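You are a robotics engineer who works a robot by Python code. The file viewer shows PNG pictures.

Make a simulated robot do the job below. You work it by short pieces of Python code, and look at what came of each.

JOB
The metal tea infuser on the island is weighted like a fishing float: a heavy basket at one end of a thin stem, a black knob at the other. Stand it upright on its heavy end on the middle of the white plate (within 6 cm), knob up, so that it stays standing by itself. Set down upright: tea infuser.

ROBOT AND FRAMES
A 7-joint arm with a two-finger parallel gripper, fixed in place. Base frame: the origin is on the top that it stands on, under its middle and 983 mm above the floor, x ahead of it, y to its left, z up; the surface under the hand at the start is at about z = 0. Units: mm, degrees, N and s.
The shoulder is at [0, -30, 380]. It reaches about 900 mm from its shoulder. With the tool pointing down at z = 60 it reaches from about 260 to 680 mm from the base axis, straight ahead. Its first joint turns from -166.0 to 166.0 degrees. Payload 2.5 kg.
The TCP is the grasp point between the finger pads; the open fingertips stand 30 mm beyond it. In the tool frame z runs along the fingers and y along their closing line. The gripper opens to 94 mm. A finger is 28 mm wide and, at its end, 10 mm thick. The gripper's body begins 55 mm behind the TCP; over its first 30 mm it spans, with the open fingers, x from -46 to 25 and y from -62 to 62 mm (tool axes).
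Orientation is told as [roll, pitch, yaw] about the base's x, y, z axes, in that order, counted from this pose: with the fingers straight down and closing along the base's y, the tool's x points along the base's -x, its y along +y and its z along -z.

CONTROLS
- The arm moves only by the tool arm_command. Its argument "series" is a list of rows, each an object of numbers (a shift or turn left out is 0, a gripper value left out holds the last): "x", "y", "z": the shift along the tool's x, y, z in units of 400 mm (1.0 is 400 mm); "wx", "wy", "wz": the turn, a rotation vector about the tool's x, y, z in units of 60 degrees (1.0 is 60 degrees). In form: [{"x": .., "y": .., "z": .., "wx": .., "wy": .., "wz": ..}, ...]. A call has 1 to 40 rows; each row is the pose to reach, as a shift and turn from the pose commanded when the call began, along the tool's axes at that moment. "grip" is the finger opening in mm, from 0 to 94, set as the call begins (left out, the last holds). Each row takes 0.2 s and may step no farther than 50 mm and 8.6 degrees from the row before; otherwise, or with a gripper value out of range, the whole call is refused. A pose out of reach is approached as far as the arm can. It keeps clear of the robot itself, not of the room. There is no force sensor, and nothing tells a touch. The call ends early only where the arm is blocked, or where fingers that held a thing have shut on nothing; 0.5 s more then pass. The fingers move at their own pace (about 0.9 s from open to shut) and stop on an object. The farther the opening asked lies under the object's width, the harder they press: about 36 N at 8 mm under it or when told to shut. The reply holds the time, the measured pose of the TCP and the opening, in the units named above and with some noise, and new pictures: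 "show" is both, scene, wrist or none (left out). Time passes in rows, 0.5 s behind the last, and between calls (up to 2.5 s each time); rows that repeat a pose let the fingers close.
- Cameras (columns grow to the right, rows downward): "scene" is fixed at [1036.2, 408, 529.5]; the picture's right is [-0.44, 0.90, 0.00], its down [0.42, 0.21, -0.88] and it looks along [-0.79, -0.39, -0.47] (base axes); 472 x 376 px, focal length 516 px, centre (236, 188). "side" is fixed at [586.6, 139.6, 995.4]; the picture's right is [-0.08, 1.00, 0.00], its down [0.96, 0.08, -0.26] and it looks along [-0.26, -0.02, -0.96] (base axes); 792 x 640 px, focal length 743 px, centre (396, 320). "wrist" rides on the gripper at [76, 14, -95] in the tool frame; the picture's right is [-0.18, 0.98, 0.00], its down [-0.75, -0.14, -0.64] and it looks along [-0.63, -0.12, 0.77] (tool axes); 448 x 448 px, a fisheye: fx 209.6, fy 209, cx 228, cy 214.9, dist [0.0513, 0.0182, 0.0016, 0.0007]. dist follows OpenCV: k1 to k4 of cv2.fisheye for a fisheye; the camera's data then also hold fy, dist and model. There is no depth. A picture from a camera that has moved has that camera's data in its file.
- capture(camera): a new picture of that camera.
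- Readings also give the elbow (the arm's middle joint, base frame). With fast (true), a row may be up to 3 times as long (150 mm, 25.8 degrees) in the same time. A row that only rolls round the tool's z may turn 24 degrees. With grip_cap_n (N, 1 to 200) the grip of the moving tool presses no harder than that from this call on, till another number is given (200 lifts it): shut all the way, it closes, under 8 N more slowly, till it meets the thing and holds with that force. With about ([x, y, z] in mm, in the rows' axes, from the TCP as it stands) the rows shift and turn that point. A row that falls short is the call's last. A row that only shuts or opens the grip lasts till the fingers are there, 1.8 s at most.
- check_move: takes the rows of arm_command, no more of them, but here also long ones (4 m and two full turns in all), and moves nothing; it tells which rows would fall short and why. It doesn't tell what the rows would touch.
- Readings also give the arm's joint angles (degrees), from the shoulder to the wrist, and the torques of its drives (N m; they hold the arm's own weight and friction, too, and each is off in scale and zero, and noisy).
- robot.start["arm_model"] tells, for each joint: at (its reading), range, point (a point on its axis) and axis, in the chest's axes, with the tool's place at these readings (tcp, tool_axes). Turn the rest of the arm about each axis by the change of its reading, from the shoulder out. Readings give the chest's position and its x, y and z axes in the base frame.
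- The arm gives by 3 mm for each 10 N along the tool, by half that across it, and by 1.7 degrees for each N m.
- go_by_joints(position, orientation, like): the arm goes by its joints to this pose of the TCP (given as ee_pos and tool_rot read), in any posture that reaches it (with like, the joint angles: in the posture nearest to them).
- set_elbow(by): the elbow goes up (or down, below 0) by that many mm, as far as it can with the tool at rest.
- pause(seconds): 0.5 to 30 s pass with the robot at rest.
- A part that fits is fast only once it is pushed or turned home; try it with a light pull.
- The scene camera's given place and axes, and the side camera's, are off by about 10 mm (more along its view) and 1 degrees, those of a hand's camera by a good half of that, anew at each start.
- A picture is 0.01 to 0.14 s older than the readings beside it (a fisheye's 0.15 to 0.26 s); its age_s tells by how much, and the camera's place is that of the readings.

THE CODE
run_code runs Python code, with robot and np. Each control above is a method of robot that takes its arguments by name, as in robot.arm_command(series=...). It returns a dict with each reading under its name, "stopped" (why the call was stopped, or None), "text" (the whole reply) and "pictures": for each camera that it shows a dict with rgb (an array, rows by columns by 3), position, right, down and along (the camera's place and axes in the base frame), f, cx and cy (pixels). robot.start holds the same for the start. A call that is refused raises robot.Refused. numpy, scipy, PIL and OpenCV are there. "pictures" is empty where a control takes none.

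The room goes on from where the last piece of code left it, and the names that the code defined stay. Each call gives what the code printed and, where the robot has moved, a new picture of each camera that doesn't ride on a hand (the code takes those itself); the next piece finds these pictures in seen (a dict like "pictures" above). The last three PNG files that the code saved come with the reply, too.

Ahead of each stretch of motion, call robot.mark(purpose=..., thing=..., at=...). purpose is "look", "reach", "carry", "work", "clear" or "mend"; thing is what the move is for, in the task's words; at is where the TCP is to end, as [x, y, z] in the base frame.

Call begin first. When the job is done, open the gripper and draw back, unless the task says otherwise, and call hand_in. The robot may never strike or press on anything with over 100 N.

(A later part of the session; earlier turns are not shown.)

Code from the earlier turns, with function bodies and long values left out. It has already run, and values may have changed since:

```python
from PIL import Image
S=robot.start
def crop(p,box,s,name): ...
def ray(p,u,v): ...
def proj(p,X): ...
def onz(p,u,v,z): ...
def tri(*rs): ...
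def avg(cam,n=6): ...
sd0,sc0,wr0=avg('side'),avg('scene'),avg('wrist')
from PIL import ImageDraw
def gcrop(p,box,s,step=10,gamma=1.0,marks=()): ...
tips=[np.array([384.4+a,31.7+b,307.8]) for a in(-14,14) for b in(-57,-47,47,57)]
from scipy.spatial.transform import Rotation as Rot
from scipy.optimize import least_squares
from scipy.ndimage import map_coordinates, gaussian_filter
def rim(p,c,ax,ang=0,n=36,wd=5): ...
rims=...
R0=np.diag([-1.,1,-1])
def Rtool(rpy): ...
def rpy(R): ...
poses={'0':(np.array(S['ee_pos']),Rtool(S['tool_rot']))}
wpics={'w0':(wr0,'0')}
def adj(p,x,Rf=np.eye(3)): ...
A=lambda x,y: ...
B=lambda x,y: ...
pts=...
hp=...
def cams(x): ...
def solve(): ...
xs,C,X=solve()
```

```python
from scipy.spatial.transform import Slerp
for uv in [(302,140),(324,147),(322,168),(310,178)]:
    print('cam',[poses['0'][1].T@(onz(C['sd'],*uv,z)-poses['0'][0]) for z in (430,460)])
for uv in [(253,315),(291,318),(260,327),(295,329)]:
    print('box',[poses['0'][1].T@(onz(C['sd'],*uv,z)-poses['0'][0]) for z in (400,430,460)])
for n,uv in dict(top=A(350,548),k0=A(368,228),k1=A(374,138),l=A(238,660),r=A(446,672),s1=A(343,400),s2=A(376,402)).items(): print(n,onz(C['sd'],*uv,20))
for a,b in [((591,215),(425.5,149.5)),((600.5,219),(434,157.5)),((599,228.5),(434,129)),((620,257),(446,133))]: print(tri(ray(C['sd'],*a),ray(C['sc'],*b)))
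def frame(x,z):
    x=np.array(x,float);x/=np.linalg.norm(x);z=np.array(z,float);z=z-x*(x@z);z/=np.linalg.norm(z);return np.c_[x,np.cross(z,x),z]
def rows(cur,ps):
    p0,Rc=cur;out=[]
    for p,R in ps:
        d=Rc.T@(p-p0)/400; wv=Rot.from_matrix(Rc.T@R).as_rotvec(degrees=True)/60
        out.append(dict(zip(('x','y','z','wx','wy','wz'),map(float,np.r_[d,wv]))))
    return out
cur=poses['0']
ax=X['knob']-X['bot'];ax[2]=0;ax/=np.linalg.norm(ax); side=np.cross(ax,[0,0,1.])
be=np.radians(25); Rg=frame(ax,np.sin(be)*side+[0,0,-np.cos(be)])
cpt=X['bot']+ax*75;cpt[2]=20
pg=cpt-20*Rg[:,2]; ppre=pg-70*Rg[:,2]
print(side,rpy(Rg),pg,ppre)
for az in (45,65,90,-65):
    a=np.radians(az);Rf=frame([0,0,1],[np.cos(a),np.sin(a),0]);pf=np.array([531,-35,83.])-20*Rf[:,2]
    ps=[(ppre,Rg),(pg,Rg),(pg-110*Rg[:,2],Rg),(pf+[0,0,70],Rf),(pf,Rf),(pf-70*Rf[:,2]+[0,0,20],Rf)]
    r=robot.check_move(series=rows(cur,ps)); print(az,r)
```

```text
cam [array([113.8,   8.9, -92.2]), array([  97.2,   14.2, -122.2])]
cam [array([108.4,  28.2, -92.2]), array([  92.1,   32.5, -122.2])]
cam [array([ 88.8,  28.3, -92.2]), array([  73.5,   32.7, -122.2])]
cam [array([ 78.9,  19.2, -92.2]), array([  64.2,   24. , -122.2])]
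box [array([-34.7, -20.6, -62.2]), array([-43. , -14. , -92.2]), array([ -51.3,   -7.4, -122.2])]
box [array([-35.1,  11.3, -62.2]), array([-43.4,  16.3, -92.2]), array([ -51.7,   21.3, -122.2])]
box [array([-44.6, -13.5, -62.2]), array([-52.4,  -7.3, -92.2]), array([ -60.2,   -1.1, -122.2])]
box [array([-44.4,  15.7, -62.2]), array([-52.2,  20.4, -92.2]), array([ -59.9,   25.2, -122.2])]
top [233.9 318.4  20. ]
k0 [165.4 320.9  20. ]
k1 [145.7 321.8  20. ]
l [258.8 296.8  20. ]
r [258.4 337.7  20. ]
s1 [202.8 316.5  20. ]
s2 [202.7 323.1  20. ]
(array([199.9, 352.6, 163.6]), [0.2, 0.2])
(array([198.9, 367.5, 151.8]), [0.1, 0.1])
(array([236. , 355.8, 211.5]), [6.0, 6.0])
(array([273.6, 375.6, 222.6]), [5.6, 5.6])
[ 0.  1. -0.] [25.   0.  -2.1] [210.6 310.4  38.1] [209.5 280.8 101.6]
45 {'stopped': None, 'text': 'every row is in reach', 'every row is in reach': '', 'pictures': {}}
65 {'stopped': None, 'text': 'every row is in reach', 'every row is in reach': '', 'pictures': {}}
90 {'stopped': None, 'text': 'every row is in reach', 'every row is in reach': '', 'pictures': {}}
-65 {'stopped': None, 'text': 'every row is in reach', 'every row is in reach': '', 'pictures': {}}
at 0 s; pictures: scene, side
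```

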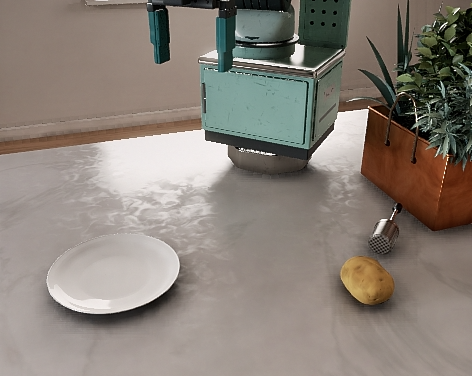

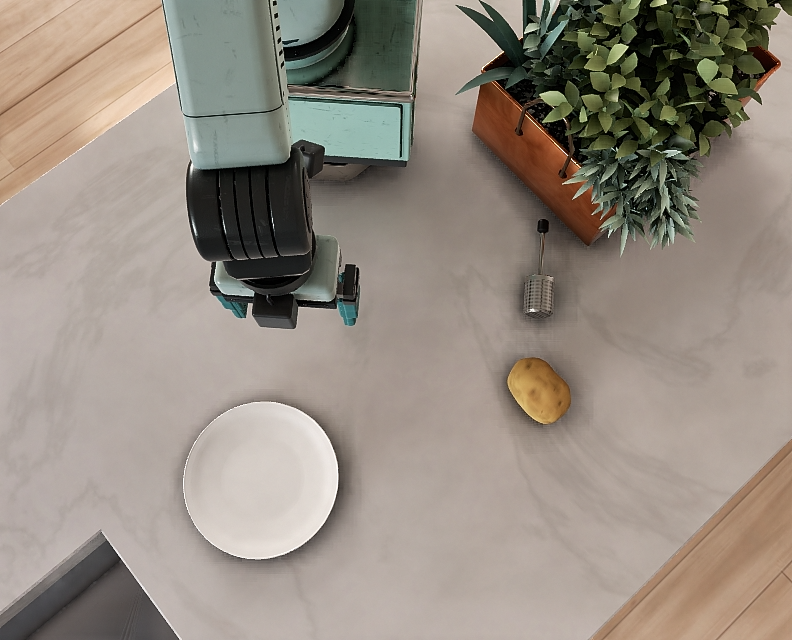

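```python
def hand_boxes(g):
    return {'f+':((-14,14),(g/2,g/2+10),(0,30)),'f-':((-14,14),(-g/2-10,-g/2),(0,30)),
     'F+':((-15,15),(g/2,g/2+16),(-85,3)),'F-':((-15,15),(-g/2-16,-g/2),(-85,3)),
     'body':((-26,26),(-55,55),(-125,-55)),'box':((-52,-25),(-18,18),(-110,-60)),
     'cam':((62,106),(-2,34),(-127,-85)),'wr':((-42,42),(-42,42),(-250,-125))}
def seg(a,b,n=20): return np.linspace(np.array(a,float),np.array(b,float),n)
wall=np.concatenate([seg(X['pc1']+[0,0,z],X['pc2']+[0,0,z],60) for z in range(0,151,5)])
handle=np.concatenate([seg(X['h2']+[4,-4,0],X['h2']+[4,-4,75]),seg(X['h1']+[4,-4,0],X['h1']+[4,-4,75]),seg(X['h1']+[4,-4,100],X['h2']+[4,-4,100])])
leaves=np.array([X[k] for k in X if k.startswith('leaf')]+[[200,352,163],[199,367,152],[236,356,200],[260,378,200]])
base=np.concatenate([seg((100,128,z),(100,-128,z)) for z in range(50,211,20)])
obs=dict(wall=wall,handle=handle,leaves=leaves,base=base)
def clear(p,R,g,obs=obs):
    o={}
    for k,Q in obs.items():
        T=(Q-p)@R; best=(1e9,'')
        for n,b in hand_boxes(g).items():
            b=np.array(b); d=np.linalg.norm(np.maximum(0,np.maximum(b[:,0]-T,T-b[:,1])),axis=1).min()
            best=min(best,(round(d),n))
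        o[k]=best
    import itertools
    o['zmin']=round(min((p+R@c)[2] for b in hand_boxes(g).values() for c in itertools.product(*b)),1)
    return o
def bez(cp,t):
    cp=np.array(cp,float)
    while len(cp)>1: cp=cp[:-1]*(1-t)+cp[1:]*t
    return cp[0]
sm=lambda t:np.clip(t,0,1)**2*(3-2*np.clip(t,0,1))
def sl(Ra,Rb,t): return Ra@Rot.from_rotvec(Rot.from_matrix(Ra.T@Rb).as_rotvec()*t).as_matrix()
be=np.radians(26); Rg=frame(ax,np.sin(be)*side+[0,0,-np.cos(be)])
cpt=X['bot']+ax*75;cpt[2]=20
pg=cpt-20*Rg[:,2]; ppre=pg-42*Rg[:,2]
N=16
path=[(bez([cur[0],[340,130,270],ppre+[25,-55,60],ppre],sm(i/N)),sl(cur[1],Rg,sm(i/(N-3)))) for i in range(1,N+1)]
q=cur[0]
for p,R in path+[(pg-20*Rg[:,2],Rg),(pg,Rg)]: print(p,round(np.linalg.norm(p-q)),clear(p,R,20));q=p
print(robot.check_move(series=rows(cur,path))['text'])
```

```text
[382.9  35.  335.5] 4 {'wall': (405, 'cam'), 'handle': (364, 'cam'), 'leaves': (325, 'f+'), 'base': (275, 'cam'), 'zmin': np.float64(305.3)}
[378.4  44.4 328.7] 12 {'wall': (394, 'cam'), 'handle': (354, 'cam'), 'leaves': (313, 'f+'), 'base': (267, 'cam'), 'zmin': np.float64(298.1)}
[370.7  59.1 317.4] 20 {'wall': (375, 'f+'), 'handle': (336, 'cam'), 'leaves': (294, 'f+'), 'base': (253, 'cam'), 'zmin': np.float64(286.3)}
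[359.7  78.2 301.7] 27 {'wall': (349, 'f+'), 'handle': (312, 'cam'), 'leaves': (268, 'f+'), 'base': (233, 'cam'), 'zmin': np.float64(269.8)}
[345.5 100.7 281.7] 33 {'wall': (318, 'f+'), 'handle': (282, 'cam'), 'leaves': (237, 'f+'), 'base': (208, 'cam'), 'zmin': np.float64(249.0)}
[328.5 125.6 257.9] 38 {'wall': (282, 'f+'), 'handle': (247, 'cam'), 'leaves': (203, 'f+'), 'base': (179, 'cam'), 'zmin': np.float64(224.5)}
[309.6 151.8 231.5] 42 {'wall': (243, 'f+'), 'handle': (209, 'cam'), 'leaves': (169, 'f+'), 'base': (146, 'cam'), 'zmin': np.float64(197.5)}
[289.9 177.9 203.8] 43 {'wall': (206, 'f+'), 'handle': (169, 'cam'), 'leaves': (133, 'cam'), 'base': (114, 'cam'), 'zmin': np.float64(169.2)}
[270.7 203.  176.3] 42 {'wall': (170, 'cam'), 'handle': (131, 'cam'), 'leaves': (95, 'cam'), 'base': (91, 'cam'), 'zmin': np.float64(141.3)}
[253.2 225.8 150.5] 39 {'wall': (133, 'cam'), 'handle': (96, 'cam'), 'leaves': (62, 'cam'), 'base': (83, 'cam'), 'zmin': np.float64(115.1)}
[238.4 245.8 127.7] 34 {'wall': (101, 'cam'), 'handle': (67, 'cam'), 'leaves': (39, 'cam'), 'base': (81, 'cam'), 'zmin': np.float64(92.1)}
[226.9 262.3 108.8] 28 {'wall': (74, 'cam'), 'handle': (47, 'cam'), 'leaves': (30, 'cam'), 'base': (85, 'cam'), 'zmin': np.float64(73.1)}
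[218.7 275.2  94.1] 21 {'wall': (54, 'cam'), 'handle': (36, 'cam'), 'leaves': (26, 'body'), 'base': (83, 'wr'), 'zmin': np.float64(58.4)}
[213.5 284.3  83.9] 15 {'wall': (40, 'cam'), 'handle': (30, 'cam'), 'leaves': (22, 'body'), 'base': (81, 'wr'), 'zmin': np.float64(48.1)}
[210.7 289.8  77.8] 9 {'wall': (31, 'cam'), 'handle': (26, 'cam'), 'leaves': (19, 'body'), 'base': (80, 'wr'), 'zmin': np.float64(42.0)}
[209.9 291.7  75.7] 3 {'wall': (28, 'cam'), 'handle': (25, 'cam'), 'leaves': (19, 'body'), 'base': (79, 'wr'), 'zmin': np.float64(40.0)}
[210.2 301.3  56. ] 22 {'wall': (16, 'cam'), 'handle': (28, 'cam'), 'leaves': (23, 'body'), 'base': (79, 'wr'), 'zmin': np.float64(20.2)}
[210.6 310.1  38. ] 20 {'wall': (10, 'cam'), 'handle': (20, 'cam'), 'leaves': (25, 'body'), 'base': (79, 'wr'), 'zmin': np.float64(2.2)}
every row is in reach
at 0 s; pictures: scene, side
```

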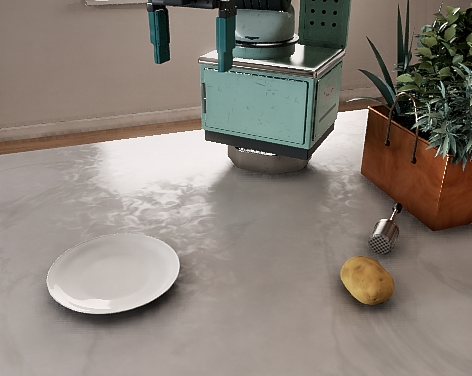

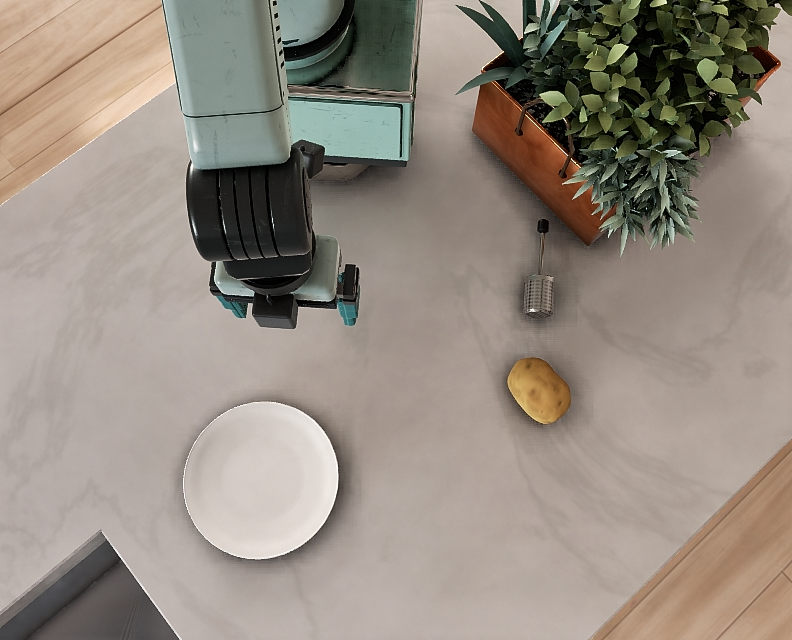

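```python
be=np.radians(27); Rg=frame(ax,np.sin(be)*side+[0,0,-np.cos(be)])
pg=cpt-20*Rg[:,2]; ppre=pg-45*Rg[:,2]+[3,-3,0]
N=15
path=[(bez([cur[0],[340,130,270],ppre+[25,-55,60],ppre],sm(i/N)),sl(cur[1],Rg,sm(i/(N-3)))) for i in range(1,N+1)]
def go(path,**k):
    global cur,last
    r=robot.arm_command(series=rows(cur,path),**k); cur=path[-1]; last=r
    print(r['text']); print('aim',cur[0],rpy(cur[1])); return r
robot.mark(purpose='reach',thing='tea infuser',at=[float(v) for v in pg])
r=go(path,grip=20)
poses['1']=(np.array(r['ee_pos']),Rtool(r['tool_rot']))
sd1,sc1,wr1=avg('side'),avg('scene'),avg('wrist')
wpics['w1']=(wr1,'1'); C=cams(xs)
g=r['finger_gap']/2
tp=[poses['1'][0]+poses['1'][1]@[a,b,30] for a in(-13,13) for b in(-g,g)]
mk=tp+[X['knob'],X['bot'],X['pc1'],X['h2'],cpt]
gcrop(wr1,(60,0,400,280),4,20,gamma=.7,marks=[proj(C['w1'],t) for t in mk]).save('a.png')
gcrop(sd1,(440,90,640,330),5,gamma=.7,marks=[proj(C['sd'],t) for t in mk]).save('b.png')
gcrop(sc1,(300,80,460,270),6,gamma=.7,marks=[proj(C['sc'],t) for t in mk]).save('c.png')
```

```text
time_s: 3.5
ee_pos: [212.4, 285.8, 77.0]
tool_rot: [27.2, 0.0, -2.3]
finger_gap: 20.4
joint angles: [-6.1, 64.4, 43.8, 136.4, 29.7, -30.3, -1.9]
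joint torques: [-0.86, -16.91, 5.02, 0.8, -0.24, 0.03, -0.14]
elbow: [337.0, 30.8, 512.7]
joints allow a turn about the tool's z of: [230.0, -320.0]
chest position: [0.7, -0.3, 380.0]
chest axes: [[1.0, 0.0, 0.0], [0.0, 1.0, 0.0], [0.0, 0.0, 1.0]]
aim [212.8 286.3  77.9] [27.   0.  -2.1]
at 4 s; pictures: scene, side, a.png, b.png, c.png
```

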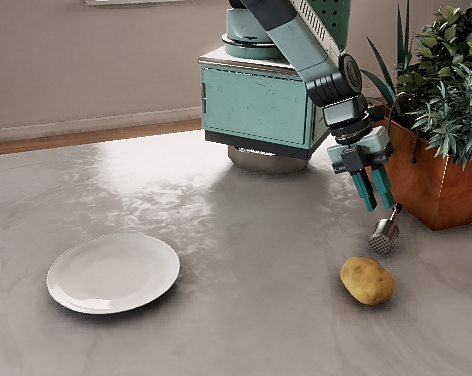

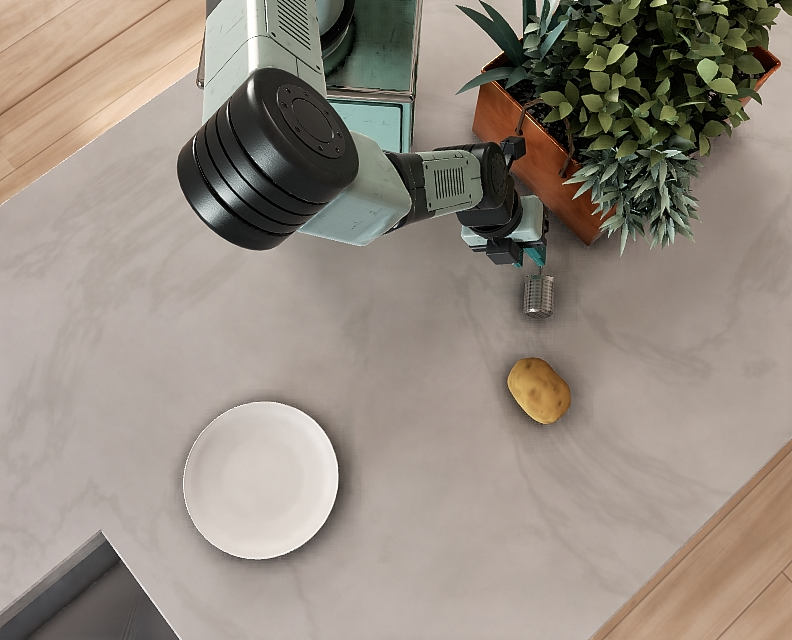

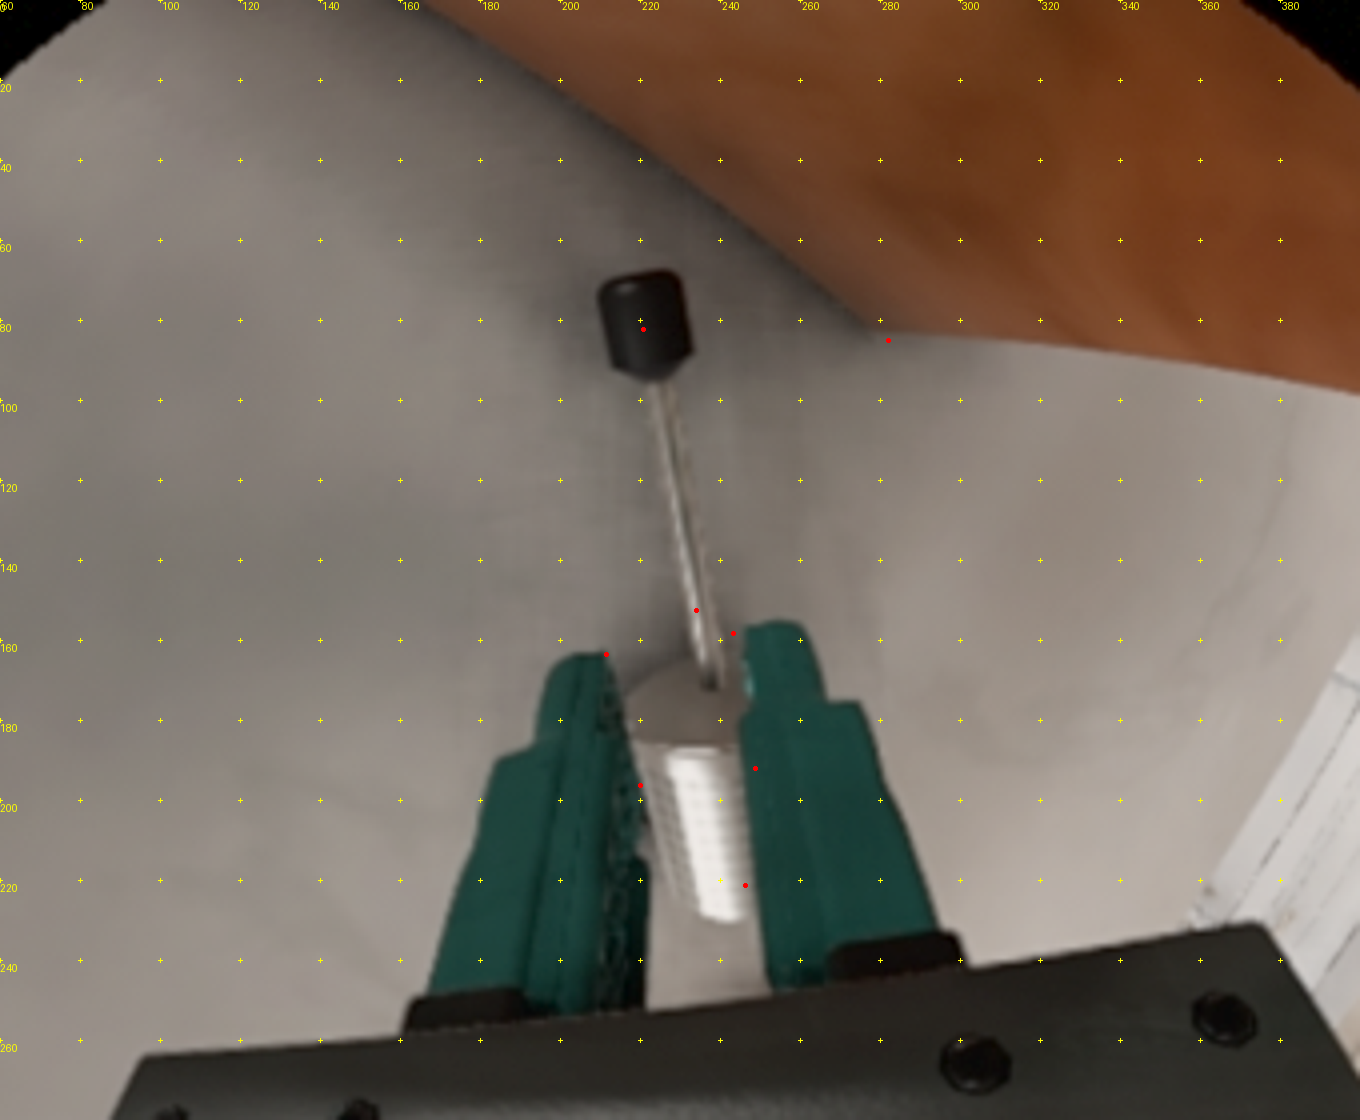

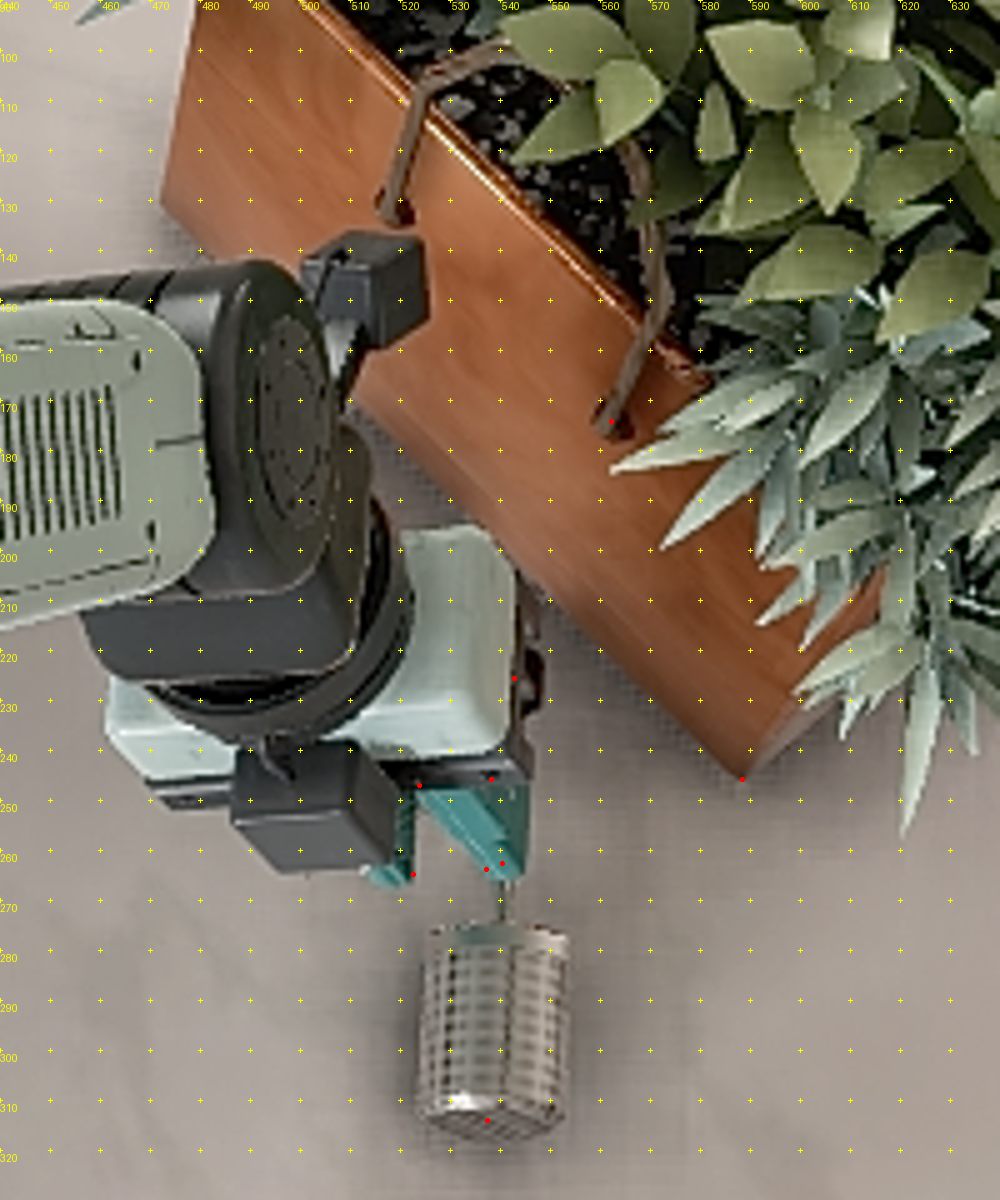

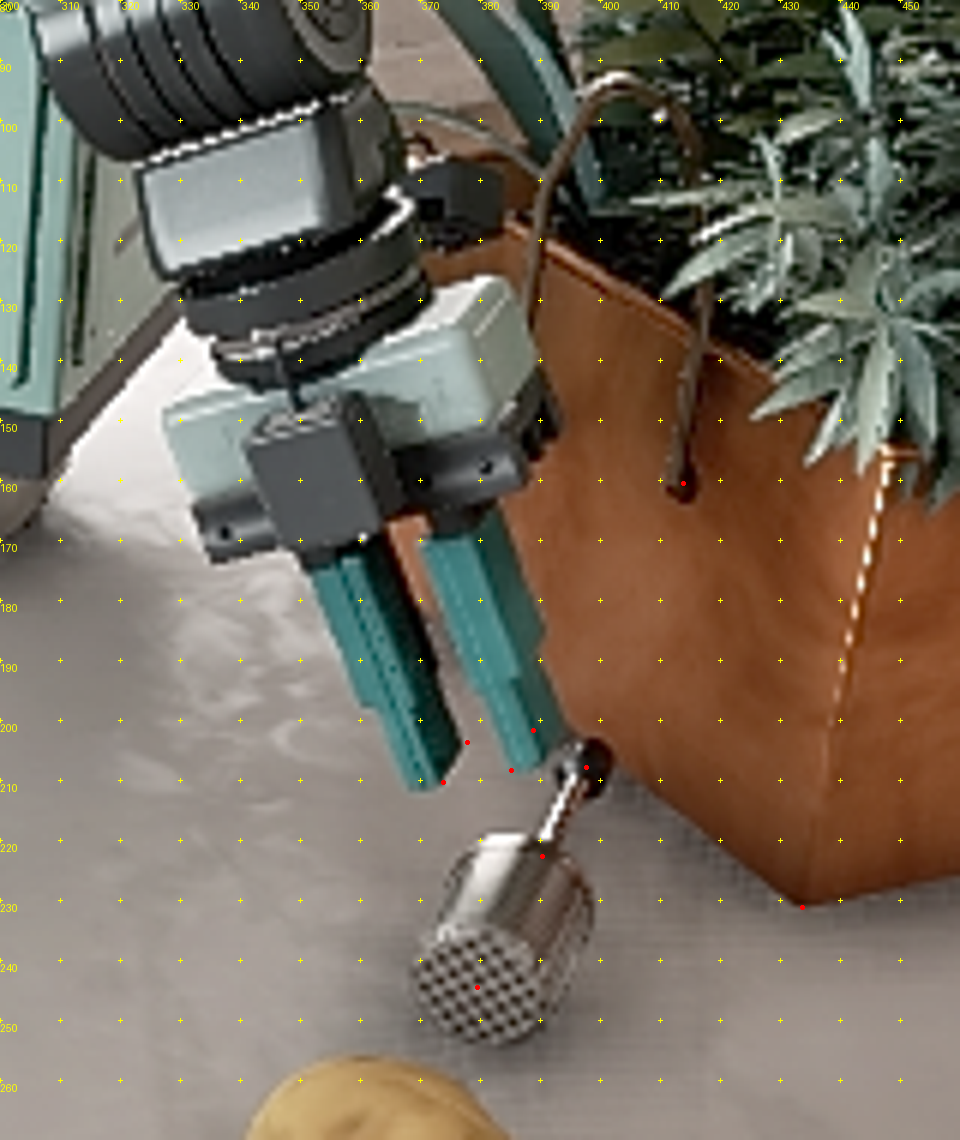

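```python
pts['knob']['w1']=(221.3,80.2); pts['pc1']['w1']=(278.5,82.6)
pts['top']=dict(w1=(237.6,171),sd=A(350,545),w0=(371.8,12.5),sig=1.2)
g=10.2
hp+=[('w1','1',(13,-g,30),(211.8,163)),('w1','1',(13,g,30),(245.8,156.5)),
     ('sc','1',(-13,-g,30),(373.5,210.7)),('sc','1',(-13,g,30),(385.6,208.7)),('sc','1',(13,-g,30),(377,204)),
     ('sd','1',(-13,-g,30),(522.5,266.5)),('sd','1',(-13,g,30),(538,265.5))]
xs,C,X=solve()
print('cam far corner',[poses['1'][1].T@(t-poses['1'][0]) for t in [tri(ray(C['sd'],524,138),ray(C['sc'],383,107))[0],tri(ray(C['sd'],526,152),ray(C['sc'],384,118))[0]]])
for a,b in [((486,252.5),(340.5,155)),((508.5,251),(357,151.5)),((495,264.5),(347,173)),((516,263),(363,169))]:
    print('box',poses['1'][1].T@(tri(ray(C['sd'],*a),ray(C['sc'],*b))[0]-poses['1'][0]))
gcrop(sc1,(35,215,195,330),7,gamma=1.3).save('a.png')
gcrop(sd1,(170,390,350,570),5,gamma=3).save('b.png')
```

```text
cost 29.871273472291232 236 
 [[ -1.5   3.5   0.   -0.    0.8  -0.3]
 [-14.1   4.2 -21.    0.3  -0.5  -0.3]
 [ -7.9  -4.5   3.5   0.1   0.4  -0.1]] 
plate [530.4 -35.2  19.8  99.7] [1.6 1.4 1.8 0.4]
pc1 [169.6 389.4  -1.3] [0.9 1.3 1.4] [array([-0.4, -0.3]), array([-0.9,  0.4]), array([ 1.4, -0.1])]
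pc2 [ -3.2 215.1  -0.4] [2.1 1.5 1.5] [array([0. , 0.1]), array([ 0. , -0.3])]
pt2 [ -4.2 212.8 149.3] [2.4 1.5 2.4] [array([ 0.1, -0. ]), array([-0.2,  0. ])]
h1 [ 55.9 270.5 103.8] [2.1 1.3 2.3] [array([-0.2,  0. ]), array([ 0.3, -0. ])]
h2 [113.9 329.8 103. ] [1.9 1.2 2.1] [array([-0.2,  0.1]), array([ 0.3, -0.1])]
leaf [ 49.7 178.8 172.4] [2.1 1.3 2.2] [array([-0.1,  0. ]), array([ 0.1, -0. ])]
leaf2 [ 87.6 273.  241.1] [1.9 1.3 1.8] [array([-0.,  0.]), array([ 0., -0.])]
leaf3 [114.7 279.9 227.7] [1.8 1.4 1.8] [array([ 0.4, -0.1]), array([-0.9,  0.1])]
leaf4 [184.7 307.2 213. ] [1.7 1.4 1.7] [array([ 0.6, -0.1]), array([-1.6,  0.1])]
leaf5 [193.5 323.  192.2] [1.7 1.  1.7] [array([ 0.1, -0. ]), array([-0.1,  0. ])]
sk [ 90.8 121.7  51.5] [2.3 1.2 2.6] [array([ 0.1, -0. ]), array([-0.1,  0. ])]
bx [ 95.1 124.8  77.3] [2.2 1.2 2.5] [array([ 0., -0.]), array([-0.,  0.])]
knob [153.9 320.7  22. ] [0.8 0.9 1.4] [array([0.1, 0.2]), array([ 0.4, -0.1]), array([-0.2,  0. ])]
bot [283.7 316.   19.4] [1.3 1.2 1.4] [array([-0.5,  0.2]), array([ 0.5, -0.1]), array([ 0.1, -0.1])]
pot [389.8 320.1  21.1] [2.5 2.2 4. ] [array([ 0.1, -0.3]), array([-0.6,  0.4]), array([0.8, 0. ])]
top [230.4 319.6  16.3] [1.3 1.3 2.3] [array([0.7, 0.4]), array([-0.4, -1.3]), array([-0.1,  0.3])]
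[ 0.2 -0.2  0.3 -0.4 -0.3 -0.   0.4  0.2 -1.1 -0.1  0.9 -0.5  0.6 -0.4
 -0.4  0.4 -0.4 -0.6  0.2  0.1 -1.4  1.   0.4  0.2 -0.6  0.1  0.9  0.3
  0.5 -0.3 -0.5 -0.2]
cam far corner [array([  92.5,   31.1, -118.5]), array([  83.7,   28.9, -100.8])]
box [-40.9 -16.5 -91. ]
box [-40.4  12.  -89.5]
box [-44.3 -16.  -59.1]
box [-44.2  12.  -59.4]
at 4 s; pictures: a.png, b.png
```

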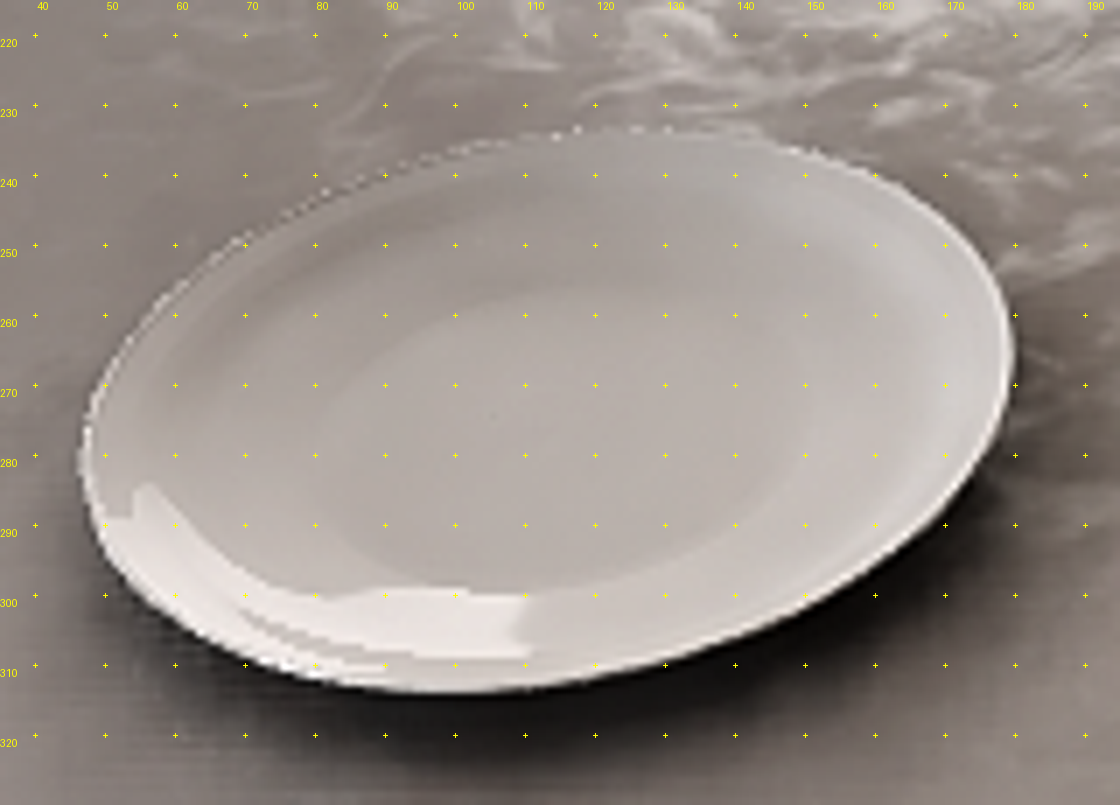

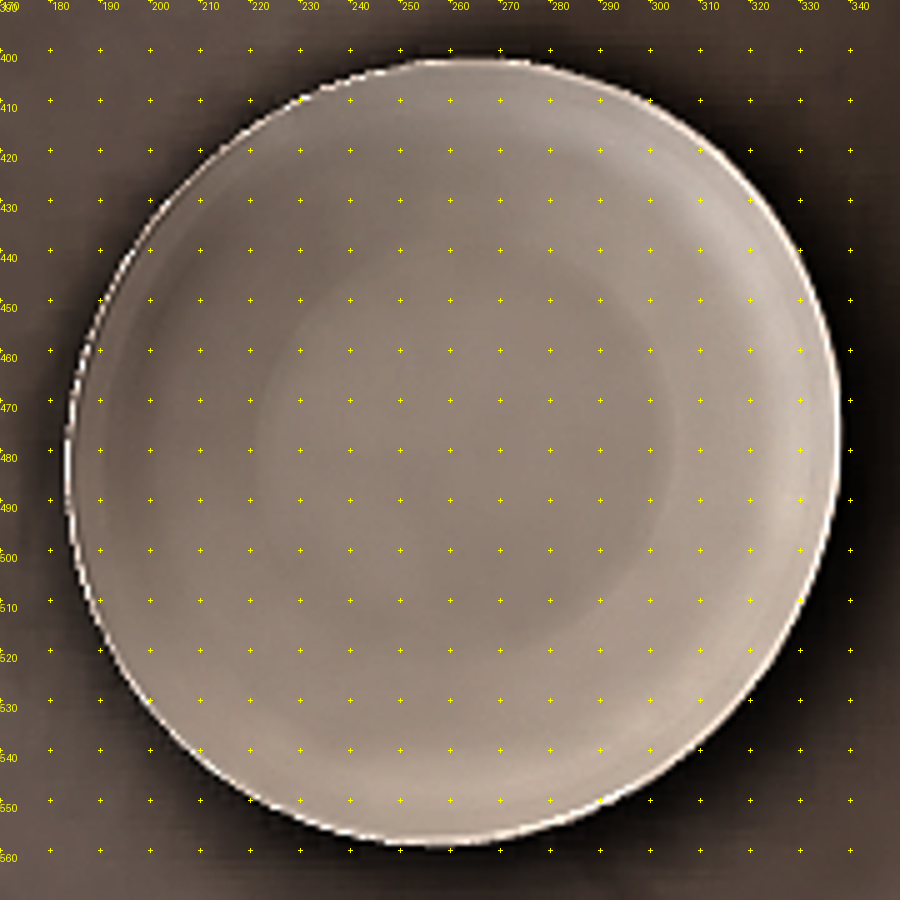

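```python
inn={'sc':[(120,256),(100,259),(140,258),(151,270),(146,285),(130,294.5),(108,299.5),(95,298.5),(79,280),(84,268)],'sd':[(305,478),(221.5,482),(263,437.5),(262,521),(293,449),(292,509),(233,450)]}
def rr(x): return [np.linalg.norm(onz(C[k],*uv,x[2])[:2]-x[:2])-x[3] for k in inn for uv in inn[k]]
print(least_squares(rr,[530,-35,8,54]).x)
ax=X['knob']-X['bot'];ax[2]=0;ax/=np.linalg.norm(ax); side=np.cross(ax,[0,0,1.])
Rg=frame(ax,np.sin(be)*side+[0,0,-np.cos(be)])
cpt=X['bot']+ax*74.5;cpt[2]=21
pg=cpt-20*Rg[:,2]+[0.3,0.4,0]; print(pg,rpy(Rg),clear(pg,Rg,20))
def carry(az,N=22,h=22):
    a=np.radians(az);Rf=frame([0,0,1],[np.cos(a),np.sin(a),0]);pf=np.array([530.4,-35.2,83.])-20*Rf[:,2]
    cp=[pg,pg+[5,-60,130],[330,110,240],pf+[0,0,150],pf+[0,0,h]]
    return [(bez(cp,sm(i/N)),sl(Rg,Rf,sm((i-4)/(N-6)))) for i in range(1,N+1)],pf,Rf
for az in (30,45,65,80,90,100):
    pa,pf,Rf=carry(az,28)
    ps=[(pg,Rg)]+pa+[(pf,Rf),(pf-60*Rf[:,2]+[0,0,20],Rf),(pf-90*Rf[:,2]+[0,0,100],Rf)]
    print(az,robot.check_move(series=rows(cur,ps))['text'])
```

```text
[530.8 -35.4   6.7  54.7]
[209.2 310.   38.8] [27.  0. -2.] {'wall': (10, 'cam'), 'handle': (21, 'cam'), 'leaves': (27, 'body'), 'base': (76, 'wr'), 'zmin': np.float64(3.0)}
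30 every row is in reach
45 every row is in reach
65 every row is in reach
80 every row is in reach
90 every row is in reach
100 would fall short: row 31 (row 31: joint 6 at its end (1 is at the shoulder); short by 19.0 mm and 0.0 degrees; another posture of the arm reaches the last pose)
at 4 s; pictures: scene, side
```

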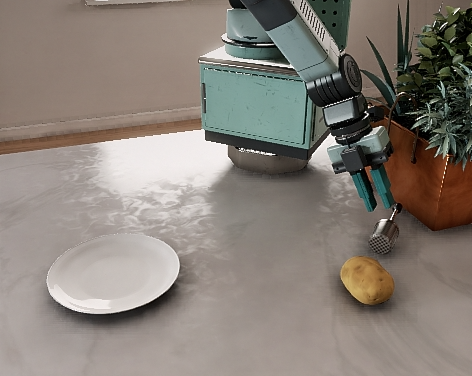

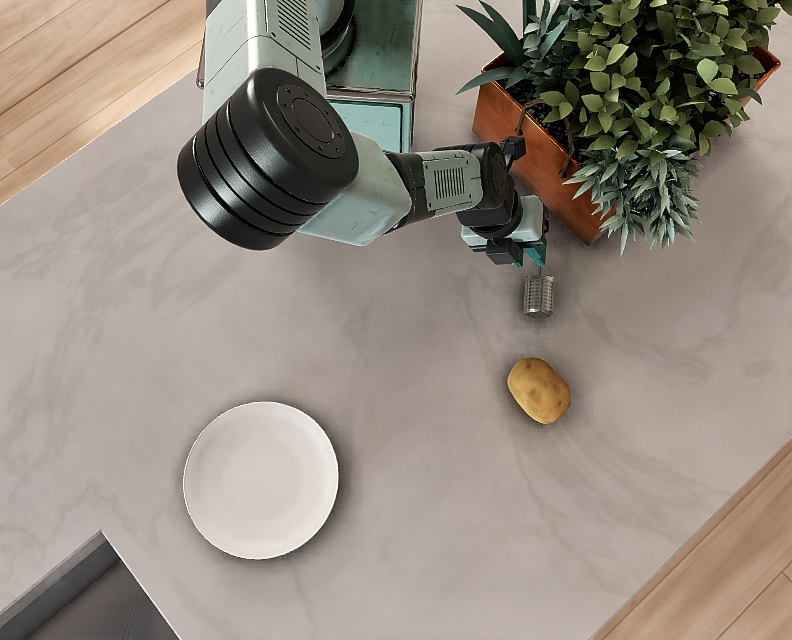

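```python
p0=cur[0]
path=[(bez([p0,pg-25*Rg[:,2],pg],sm(i/5)),Rg) for i in range(1,6)]
robot.mark(purpose='reach',thing='tea infuser',at=[float(v) for v in pg])
r=go(path,show='wrist')
gcrop(r['pictures']['wrist'],(120,40,340,280),4,20,gamma=.7).save('c.png')
if r['stopped'] is None and np.linalg.norm(np.array(r['ee_pos'])-pg)<3:
    r=go([cur],grip=0)
sd2,sc2,wr2=avg('side',3),avg('scene',3),avg('wrist',3)
gcrop(wr2,(120,40,340,280),4,20,gamma=.7).save('a.png')
gcrop(sc2,(320,100,460,270),6,gamma=.7).save('b.png')
```

```text
time_s: 4.9
ee_pos: [209.7, 310.9, 38.1]
tool_rot: [27.2, 0.0, -2.3]
finger_gap: 20.4
joint angles: [-10.4, 71.4, 41.8, 130.7, 28.0, -32.6, -1.7]
joint torques: [-1.25, -17.22, 5.59, 1.16, -0.29, -0.14, -0.07]
elbow: [346.4, 58.4, 468.2]
joints allow a turn about the tool's z of: [230.0, -320.0]
chest position: [0.7, -0.3, 380.0]
chest axes: [[1.0, 0.0, 0.0], [0.0, 1.0, 0.0], [0.0, 0.0, 1.0]]
aim [209.2 310.   38.8] [27.  0. -2.]
time_s: 5.5
ee_pos: [209.7, 310.9, 38.0]
tool_rot: [27.2, 0.0, -2.4]
finger_gap: 4.8
joint angles: [-10.4, 71.4, 41.8, 130.7, 28.0, -32.6, -1.7]
joint torques: [-1.2, -17.29, 5.35, 1.23, -0.21, -0.02, -0.1]
elbow: [346.4, 58.4, 468.2]
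joints allow a turn about the tool's z of: [230.0, -320.0]
chest position: [0.7, -0.3, 380.0]
chest axes: [[1.0, 0.0, 0.0], [0.0, 1.0, 0.0], [0.0, 0.0, 1.0]]
aim [209.2 310.   38.8] [27.  0. -2.]
at 5 s; pictures: scene, side, c.png, a.png, b.png
```

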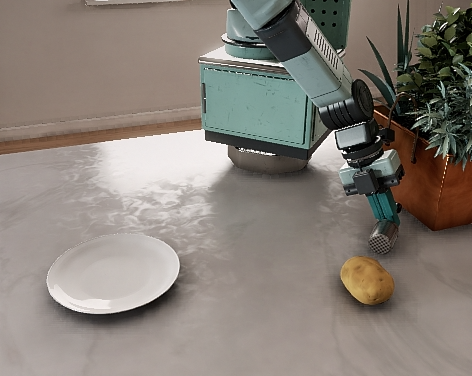

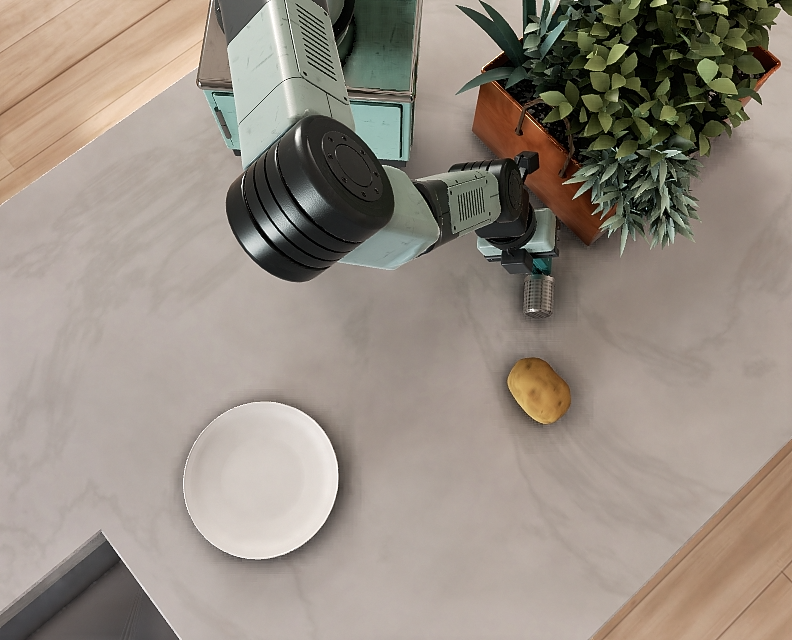

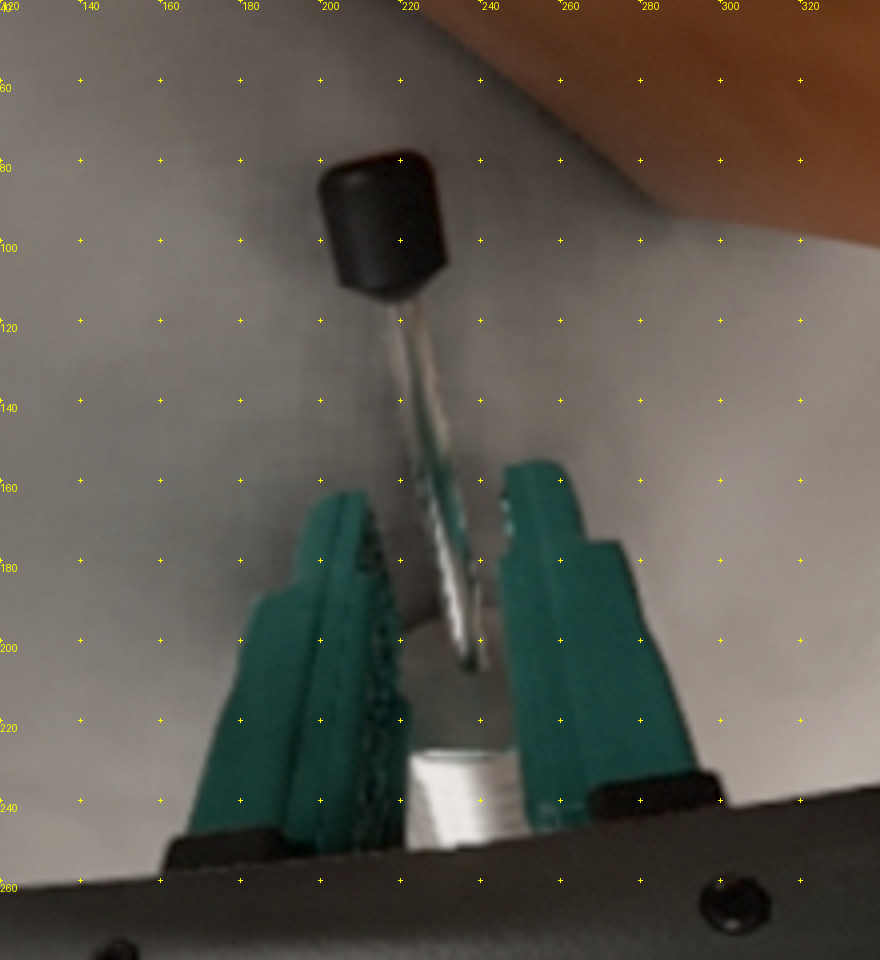

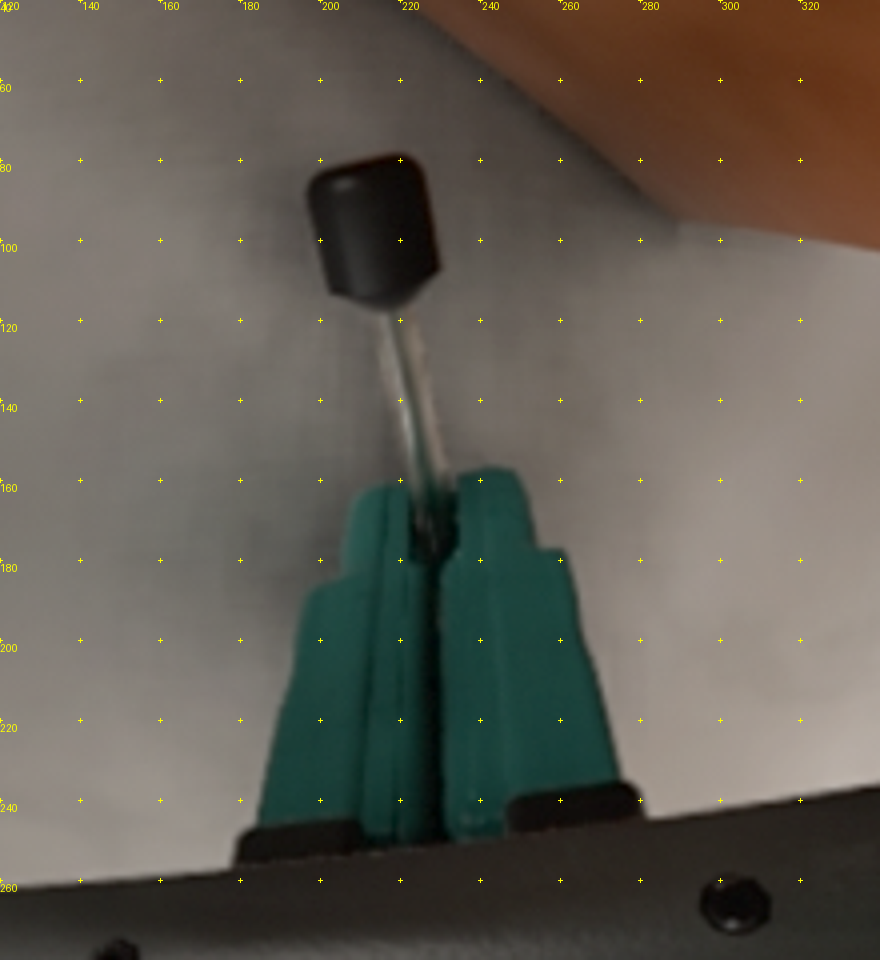

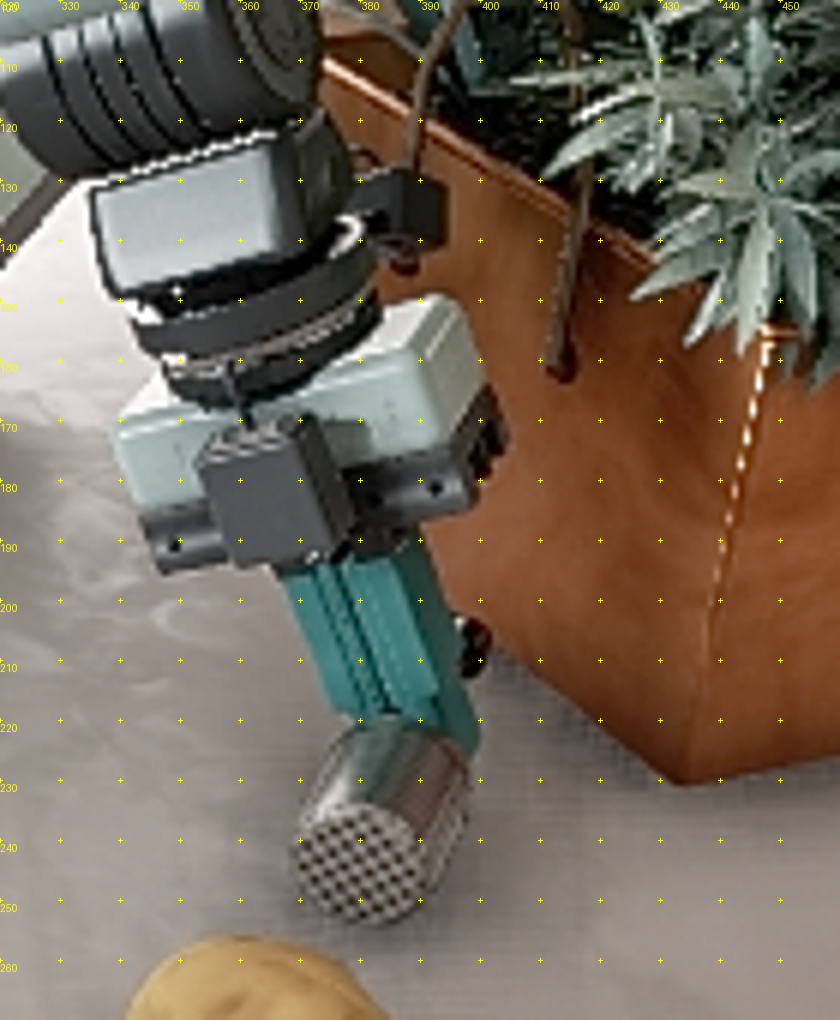

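```python
poses['2']=(np.array(r['ee_pos']),Rtool(r['tool_rot']))
AM=S['arm_model']
def fk(q):
    R=np.eye(3);t=np.zeros(3);Pj=[];Aj=[]
    for i in range(7):
        a=np.array(AM['axis'][i]);p=np.array(AM['point'][i]); Pj.append(R@p+t+[0,0,380]);Aj.append(R@a)
        Ri=Rot.from_rotvec(a*np.radians(q[i]-AM['at'][i])).as_matrix(); t=t+R@(p-Ri@p); R=R@Ri
    return R@AM['tcp']+t+[0,0,380],R@np.array(AM['tool_axes']).T,np.array(Pj),np.array(Aj)
def ik(q,p,R):
    q=np.array(q,float)
    for it in range(200):
        pp,RR,Pj,Aj=fk(q); e=np.r_[(p-pp)/300,Rot.from_matrix(R@RR.T).as_rotvec()]
        if np.linalg.norm(e)<1e-4:break
        J=np.r_[np.cross(Aj,pp-Pj).T/300,Aj.T]; dq=np.degrees(J.T@np.linalg.solve(J@J.T+1e-4*np.eye(6),e)); q+=dq*min(1,2/abs(dq).max())
    return q
print(fk(r['joint angles'])[0])
def carry(az,N=24,h=20):
    a=np.radians(az);Rf=frame([0,0,1],[np.cos(a),np.sin(a),0]);pf=np.array([530.6,-35.3,81.])-20*Rf[:,2]
    cp=[pg,pg+[10,-65,110],[380,130,200],pf+[-10,10,120],pf+[0,0,h]]
    return [(bez(cp,sm(i/N)),sl(Rg,Rf,sm((i-4)/(N-5)))) for i in range(1,N+1)],pf,Rf
for az in (40,65):
    pa,pf,Rf=carry(az,28); q=r['joint angles']; pr=cur
    for i,(p,R) in enumerate(pa+[(pf,Rf),(pf-70*Rf[:,2]+[0,0,40],Rf)]):
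        q=ik(q,p,R)
        if i%2 or i<8: print(p,round(Rot.from_matrix(pr[1].T@R).magnitude()*57.3,1),q.round(),fk(q)[2][3].round(),[v if k=='zmin' else v[0] for k,v in clear(p,R,5).items()])
        pr=(p,R)
    print(az,robot.check_move(series=rows(cur,pa+[(pf,Rf),(pf-70*Rf[:,2]+[0,0,40],Rf)]))['text'])
```

```text
[208.8 309.3  38.5]
[209.4 309.1  40.5] 0.0 [-10.  71.  42. 131.  28. -32.  -2.] [344.  59. 473.] [11, 22, 26, 76, np.float64(8.1)]
[210.  306.2  45.2] 0.0 [-10.  70.  42. 131.  28. -32.  -2.] [344.  55. 479.] [14, 25, 27, 76, np.float64(12.8)]
[211.4 301.4  52.5] 0.0 [ -9.  69.  42. 133.  29. -31.  -2.] [342.  50. 487.] [18, 30, 27, 77, np.float64(20.1)]
[214.1 294.7  62.1] 0.0 [ -8.  67.  43. 134.  29. -30.  -2.] [340.  42. 499.] [25, 32, 25, 79, np.float64(29.7)]
[218.6 286.   73.4] 0.7 [ -6.  65.  43. 135.  29. -29.  -2.] [339.  29. 510.] [37, 37, 28, 81, np.float64(41.0)]
[225.4 275.2  85.9] 2.1 [ -2.  64.  45. 137.  28. -28.  -1.] [339.   5. 518.] [56, 45, 32, 84, np.float64(53.3)]
[234.8 262.2  99.1] 3.3 [  4.  63.  46. 139.  26. -26.  -0.] [339. -27. 523.] [79, 57, 39, 83, np.float64(66.2)]
[247.1 246.9 112.4] 4.5 [ 11.  63.  49. 140.  24. -23.   0.] [336. -67. 525.] [106, 78, 52, 76, np.float64(79.3)]
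[280.1 210.  137.5] 6.3 [ 27.  65.  53. 140.  19. -16.   2.] [ 316. -159.  515.] [168, 140, 106, 89, np.float64(104.4)]
[322.2 165.6 158. ] 7.6 [ 43.  69.  57. 137.  18.  -5.   3.] [ 276. -247.  490.] [236, 211, 172, 130, np.float64(125.5)]
[368.9 116.8 171.2] 8.4 [ 55.  75.  59. 131.  20.   6.   4.] [ 230. -307.  454.] [302, 285, 241, 185, np.float64(140.4)]
[414.4  68.2 175.5] 8.7 [ 64.  82.  60. 124.  23.  15.   7.] [ 192. -342.  411.] [369, 358, 304, 200, np.float64(141.6)]
[453.5  24.8 170.7] 8.4 [ 69.  89.  61. 117.  28.  20.  11.] [ 164. -359.  366.] [421, 413, 364, 209, np.float64(131.3)]
[482.8  -9.2 158. ] 7.6 [ 72.  97.  62. 112.  34.  21.  13.] [ 141. -364.  319.] [455, 447, 397, 214, np.float64(110.1)]
[501.5 -31.6 140.1] 6.3 [ 75. 104.  63. 109.  38.  19.  15.] [ 121. -360.  272.] [476, 469, 419, 213, np.float64(88.4)]
[511.  -43.2 121.3] 4.5 [ 78. 111.  64. 107.  41.  16.  15.] [ 103. -350.  232.] [486, 478, 426, 208, np.float64(68.9)]
[514.6 -47.4 106.7] 2.1 [ 80. 116.  65. 106.  42.  15.  14.] [  92. -340.  206.] [486, 478, 427, 203, np.float64(54.6)]
[515.3 -48.2 101. ] 0.0 [ 80. 117.  65. 105.  42.  15.  14.] [  91. -338.  202.] [486, 478, 428, 203, np.float64(49.0)]
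[461.7 -93.2 121. ] 0.0 [ 89. 109.  59. 113.  42.  19.  16.] [  38. -369.  242.] [480, 478, 419, 171, np.float64(69.0)]
40 every row is in reach
[209.4 309.1  40.5] 0.0 [-10.  71.  42. 131.  28. -32.  -2.] [344.  59. 473.] [11, 22, 26, 76, np.float64(8.1)]
[210.  306.2  45.2] 0.0 [-10.  70.  42. 131.  28. -32.  -2.] [344.  55. 479.] [14, 25, 27, 76, np.float64(12.8)]
[211.4 301.4  52.5] 0.0 [ -9.  69.  42. 133.  29. -31.  -2.] [342.  50. 487.] [18, 30, 27, 77, np.float64(20.1)]
[214.1 294.7  62.1] 0.0 [ -8.  67.  43. 134.  29. -30.  -2.] [340.  42. 499.] [25, 32, 25, 79, np.float64(29.7)]
[218.6 286.   73.4] 0.6 [ -6.  65.  43. 135.  29. -29.  -2.] [339.  29. 511.] [38, 38, 28, 81, np.float64(40.9)]
[225.4 275.1  85.9] 1.9 [ -2.  63.  44. 137.  28. -27.  -2.] [337.   7. 521.] [56, 46, 32, 86, np.float64(53.2)]
[234.9 262.1  99.1] 3.0 [  3.  62.  46. 138.  27. -24.  -1.] [336. -22. 529.] [80, 58, 40, 84, np.float64(66.0)]
[247.3 246.8 112.4] 4.0 [  9.  61.  47. 139.  26. -20.  -1.] [332. -58. 535.] [108, 81, 53, 79, np.float64(79.0)]
[280.6 209.5 137.5] 5.6 [ 24.  61.  50. 138.  23.  -8.  -1.] [ 314. -137.  538.] [174, 145, 110, 97, np.float64(103.7)]
[323.4 164.7 158. ] 6.7 [ 37.  62.  52. 133.  24.   6.   0.] [ 284. -207.  531.] [236, 224, 178, 141, np.float64(124.5)]
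[371.1 115.2 171.2] 7.4 [ 46.  65.  51. 124.  26.  22.   2.] [ 259. -254.  515.] [304, 297, 243, 202, np.float64(139.0)]
[417.7  65.6 175.5] 7.7 [ 51.  69.  49. 114.  29.  36.   7.] [ 244. -283.  488.] [370, 363, 305, 256, np.float64(146.0)]
[458.1  21.3 170.7] 7.4 [ 53.  74.  47. 104.  33.  46.  13.] [ 238. -300.  454.] [430, 423, 365, 285, np.float64(135.7)]
[488.5 -13.5 158. ] 6.7 [54. 80. 45. 96. 37. 52. 20.] [ 234. -311.  418.] [478, 471, 413, 303, np.float64(113.9)]
[507.8 -36.4 140.1] 5.6 [55. 85. 44. 91. 41. 55. 24.] [ 230. -317.  385.] [511, 503, 448, 313, np.float64(90.8)]
[517.7 -48.4 121.3] 4.0 [56. 89. 44. 88. 45. 55. 27.] [ 226. -319.  359.] [523, 515, 469, 313, np.float64(69.9)]
[521.4 -52.6 106.7] 1.9 [56. 92. 44. 86. 47. 55. 28.] [ 223. -320.  341.] [527, 519, 474, 309, np.float64(54.7)]
[522.1 -53.4 101. ] 0.0 [56. 93. 44. 86. 47. 56. 29.] [ 223. -319.  336.] [528, 520, 476, 309, np.float64(49.0)]
[ 492.6 -116.9  121. ] 0.0 [62. 88. 41. 87. 44. 62. 31.] [ 191. -344.  363.] [551, 544, 490, 300, np.float64(69.0)]
65 every row is in reach
at 5 s; pictures: scene, side
```

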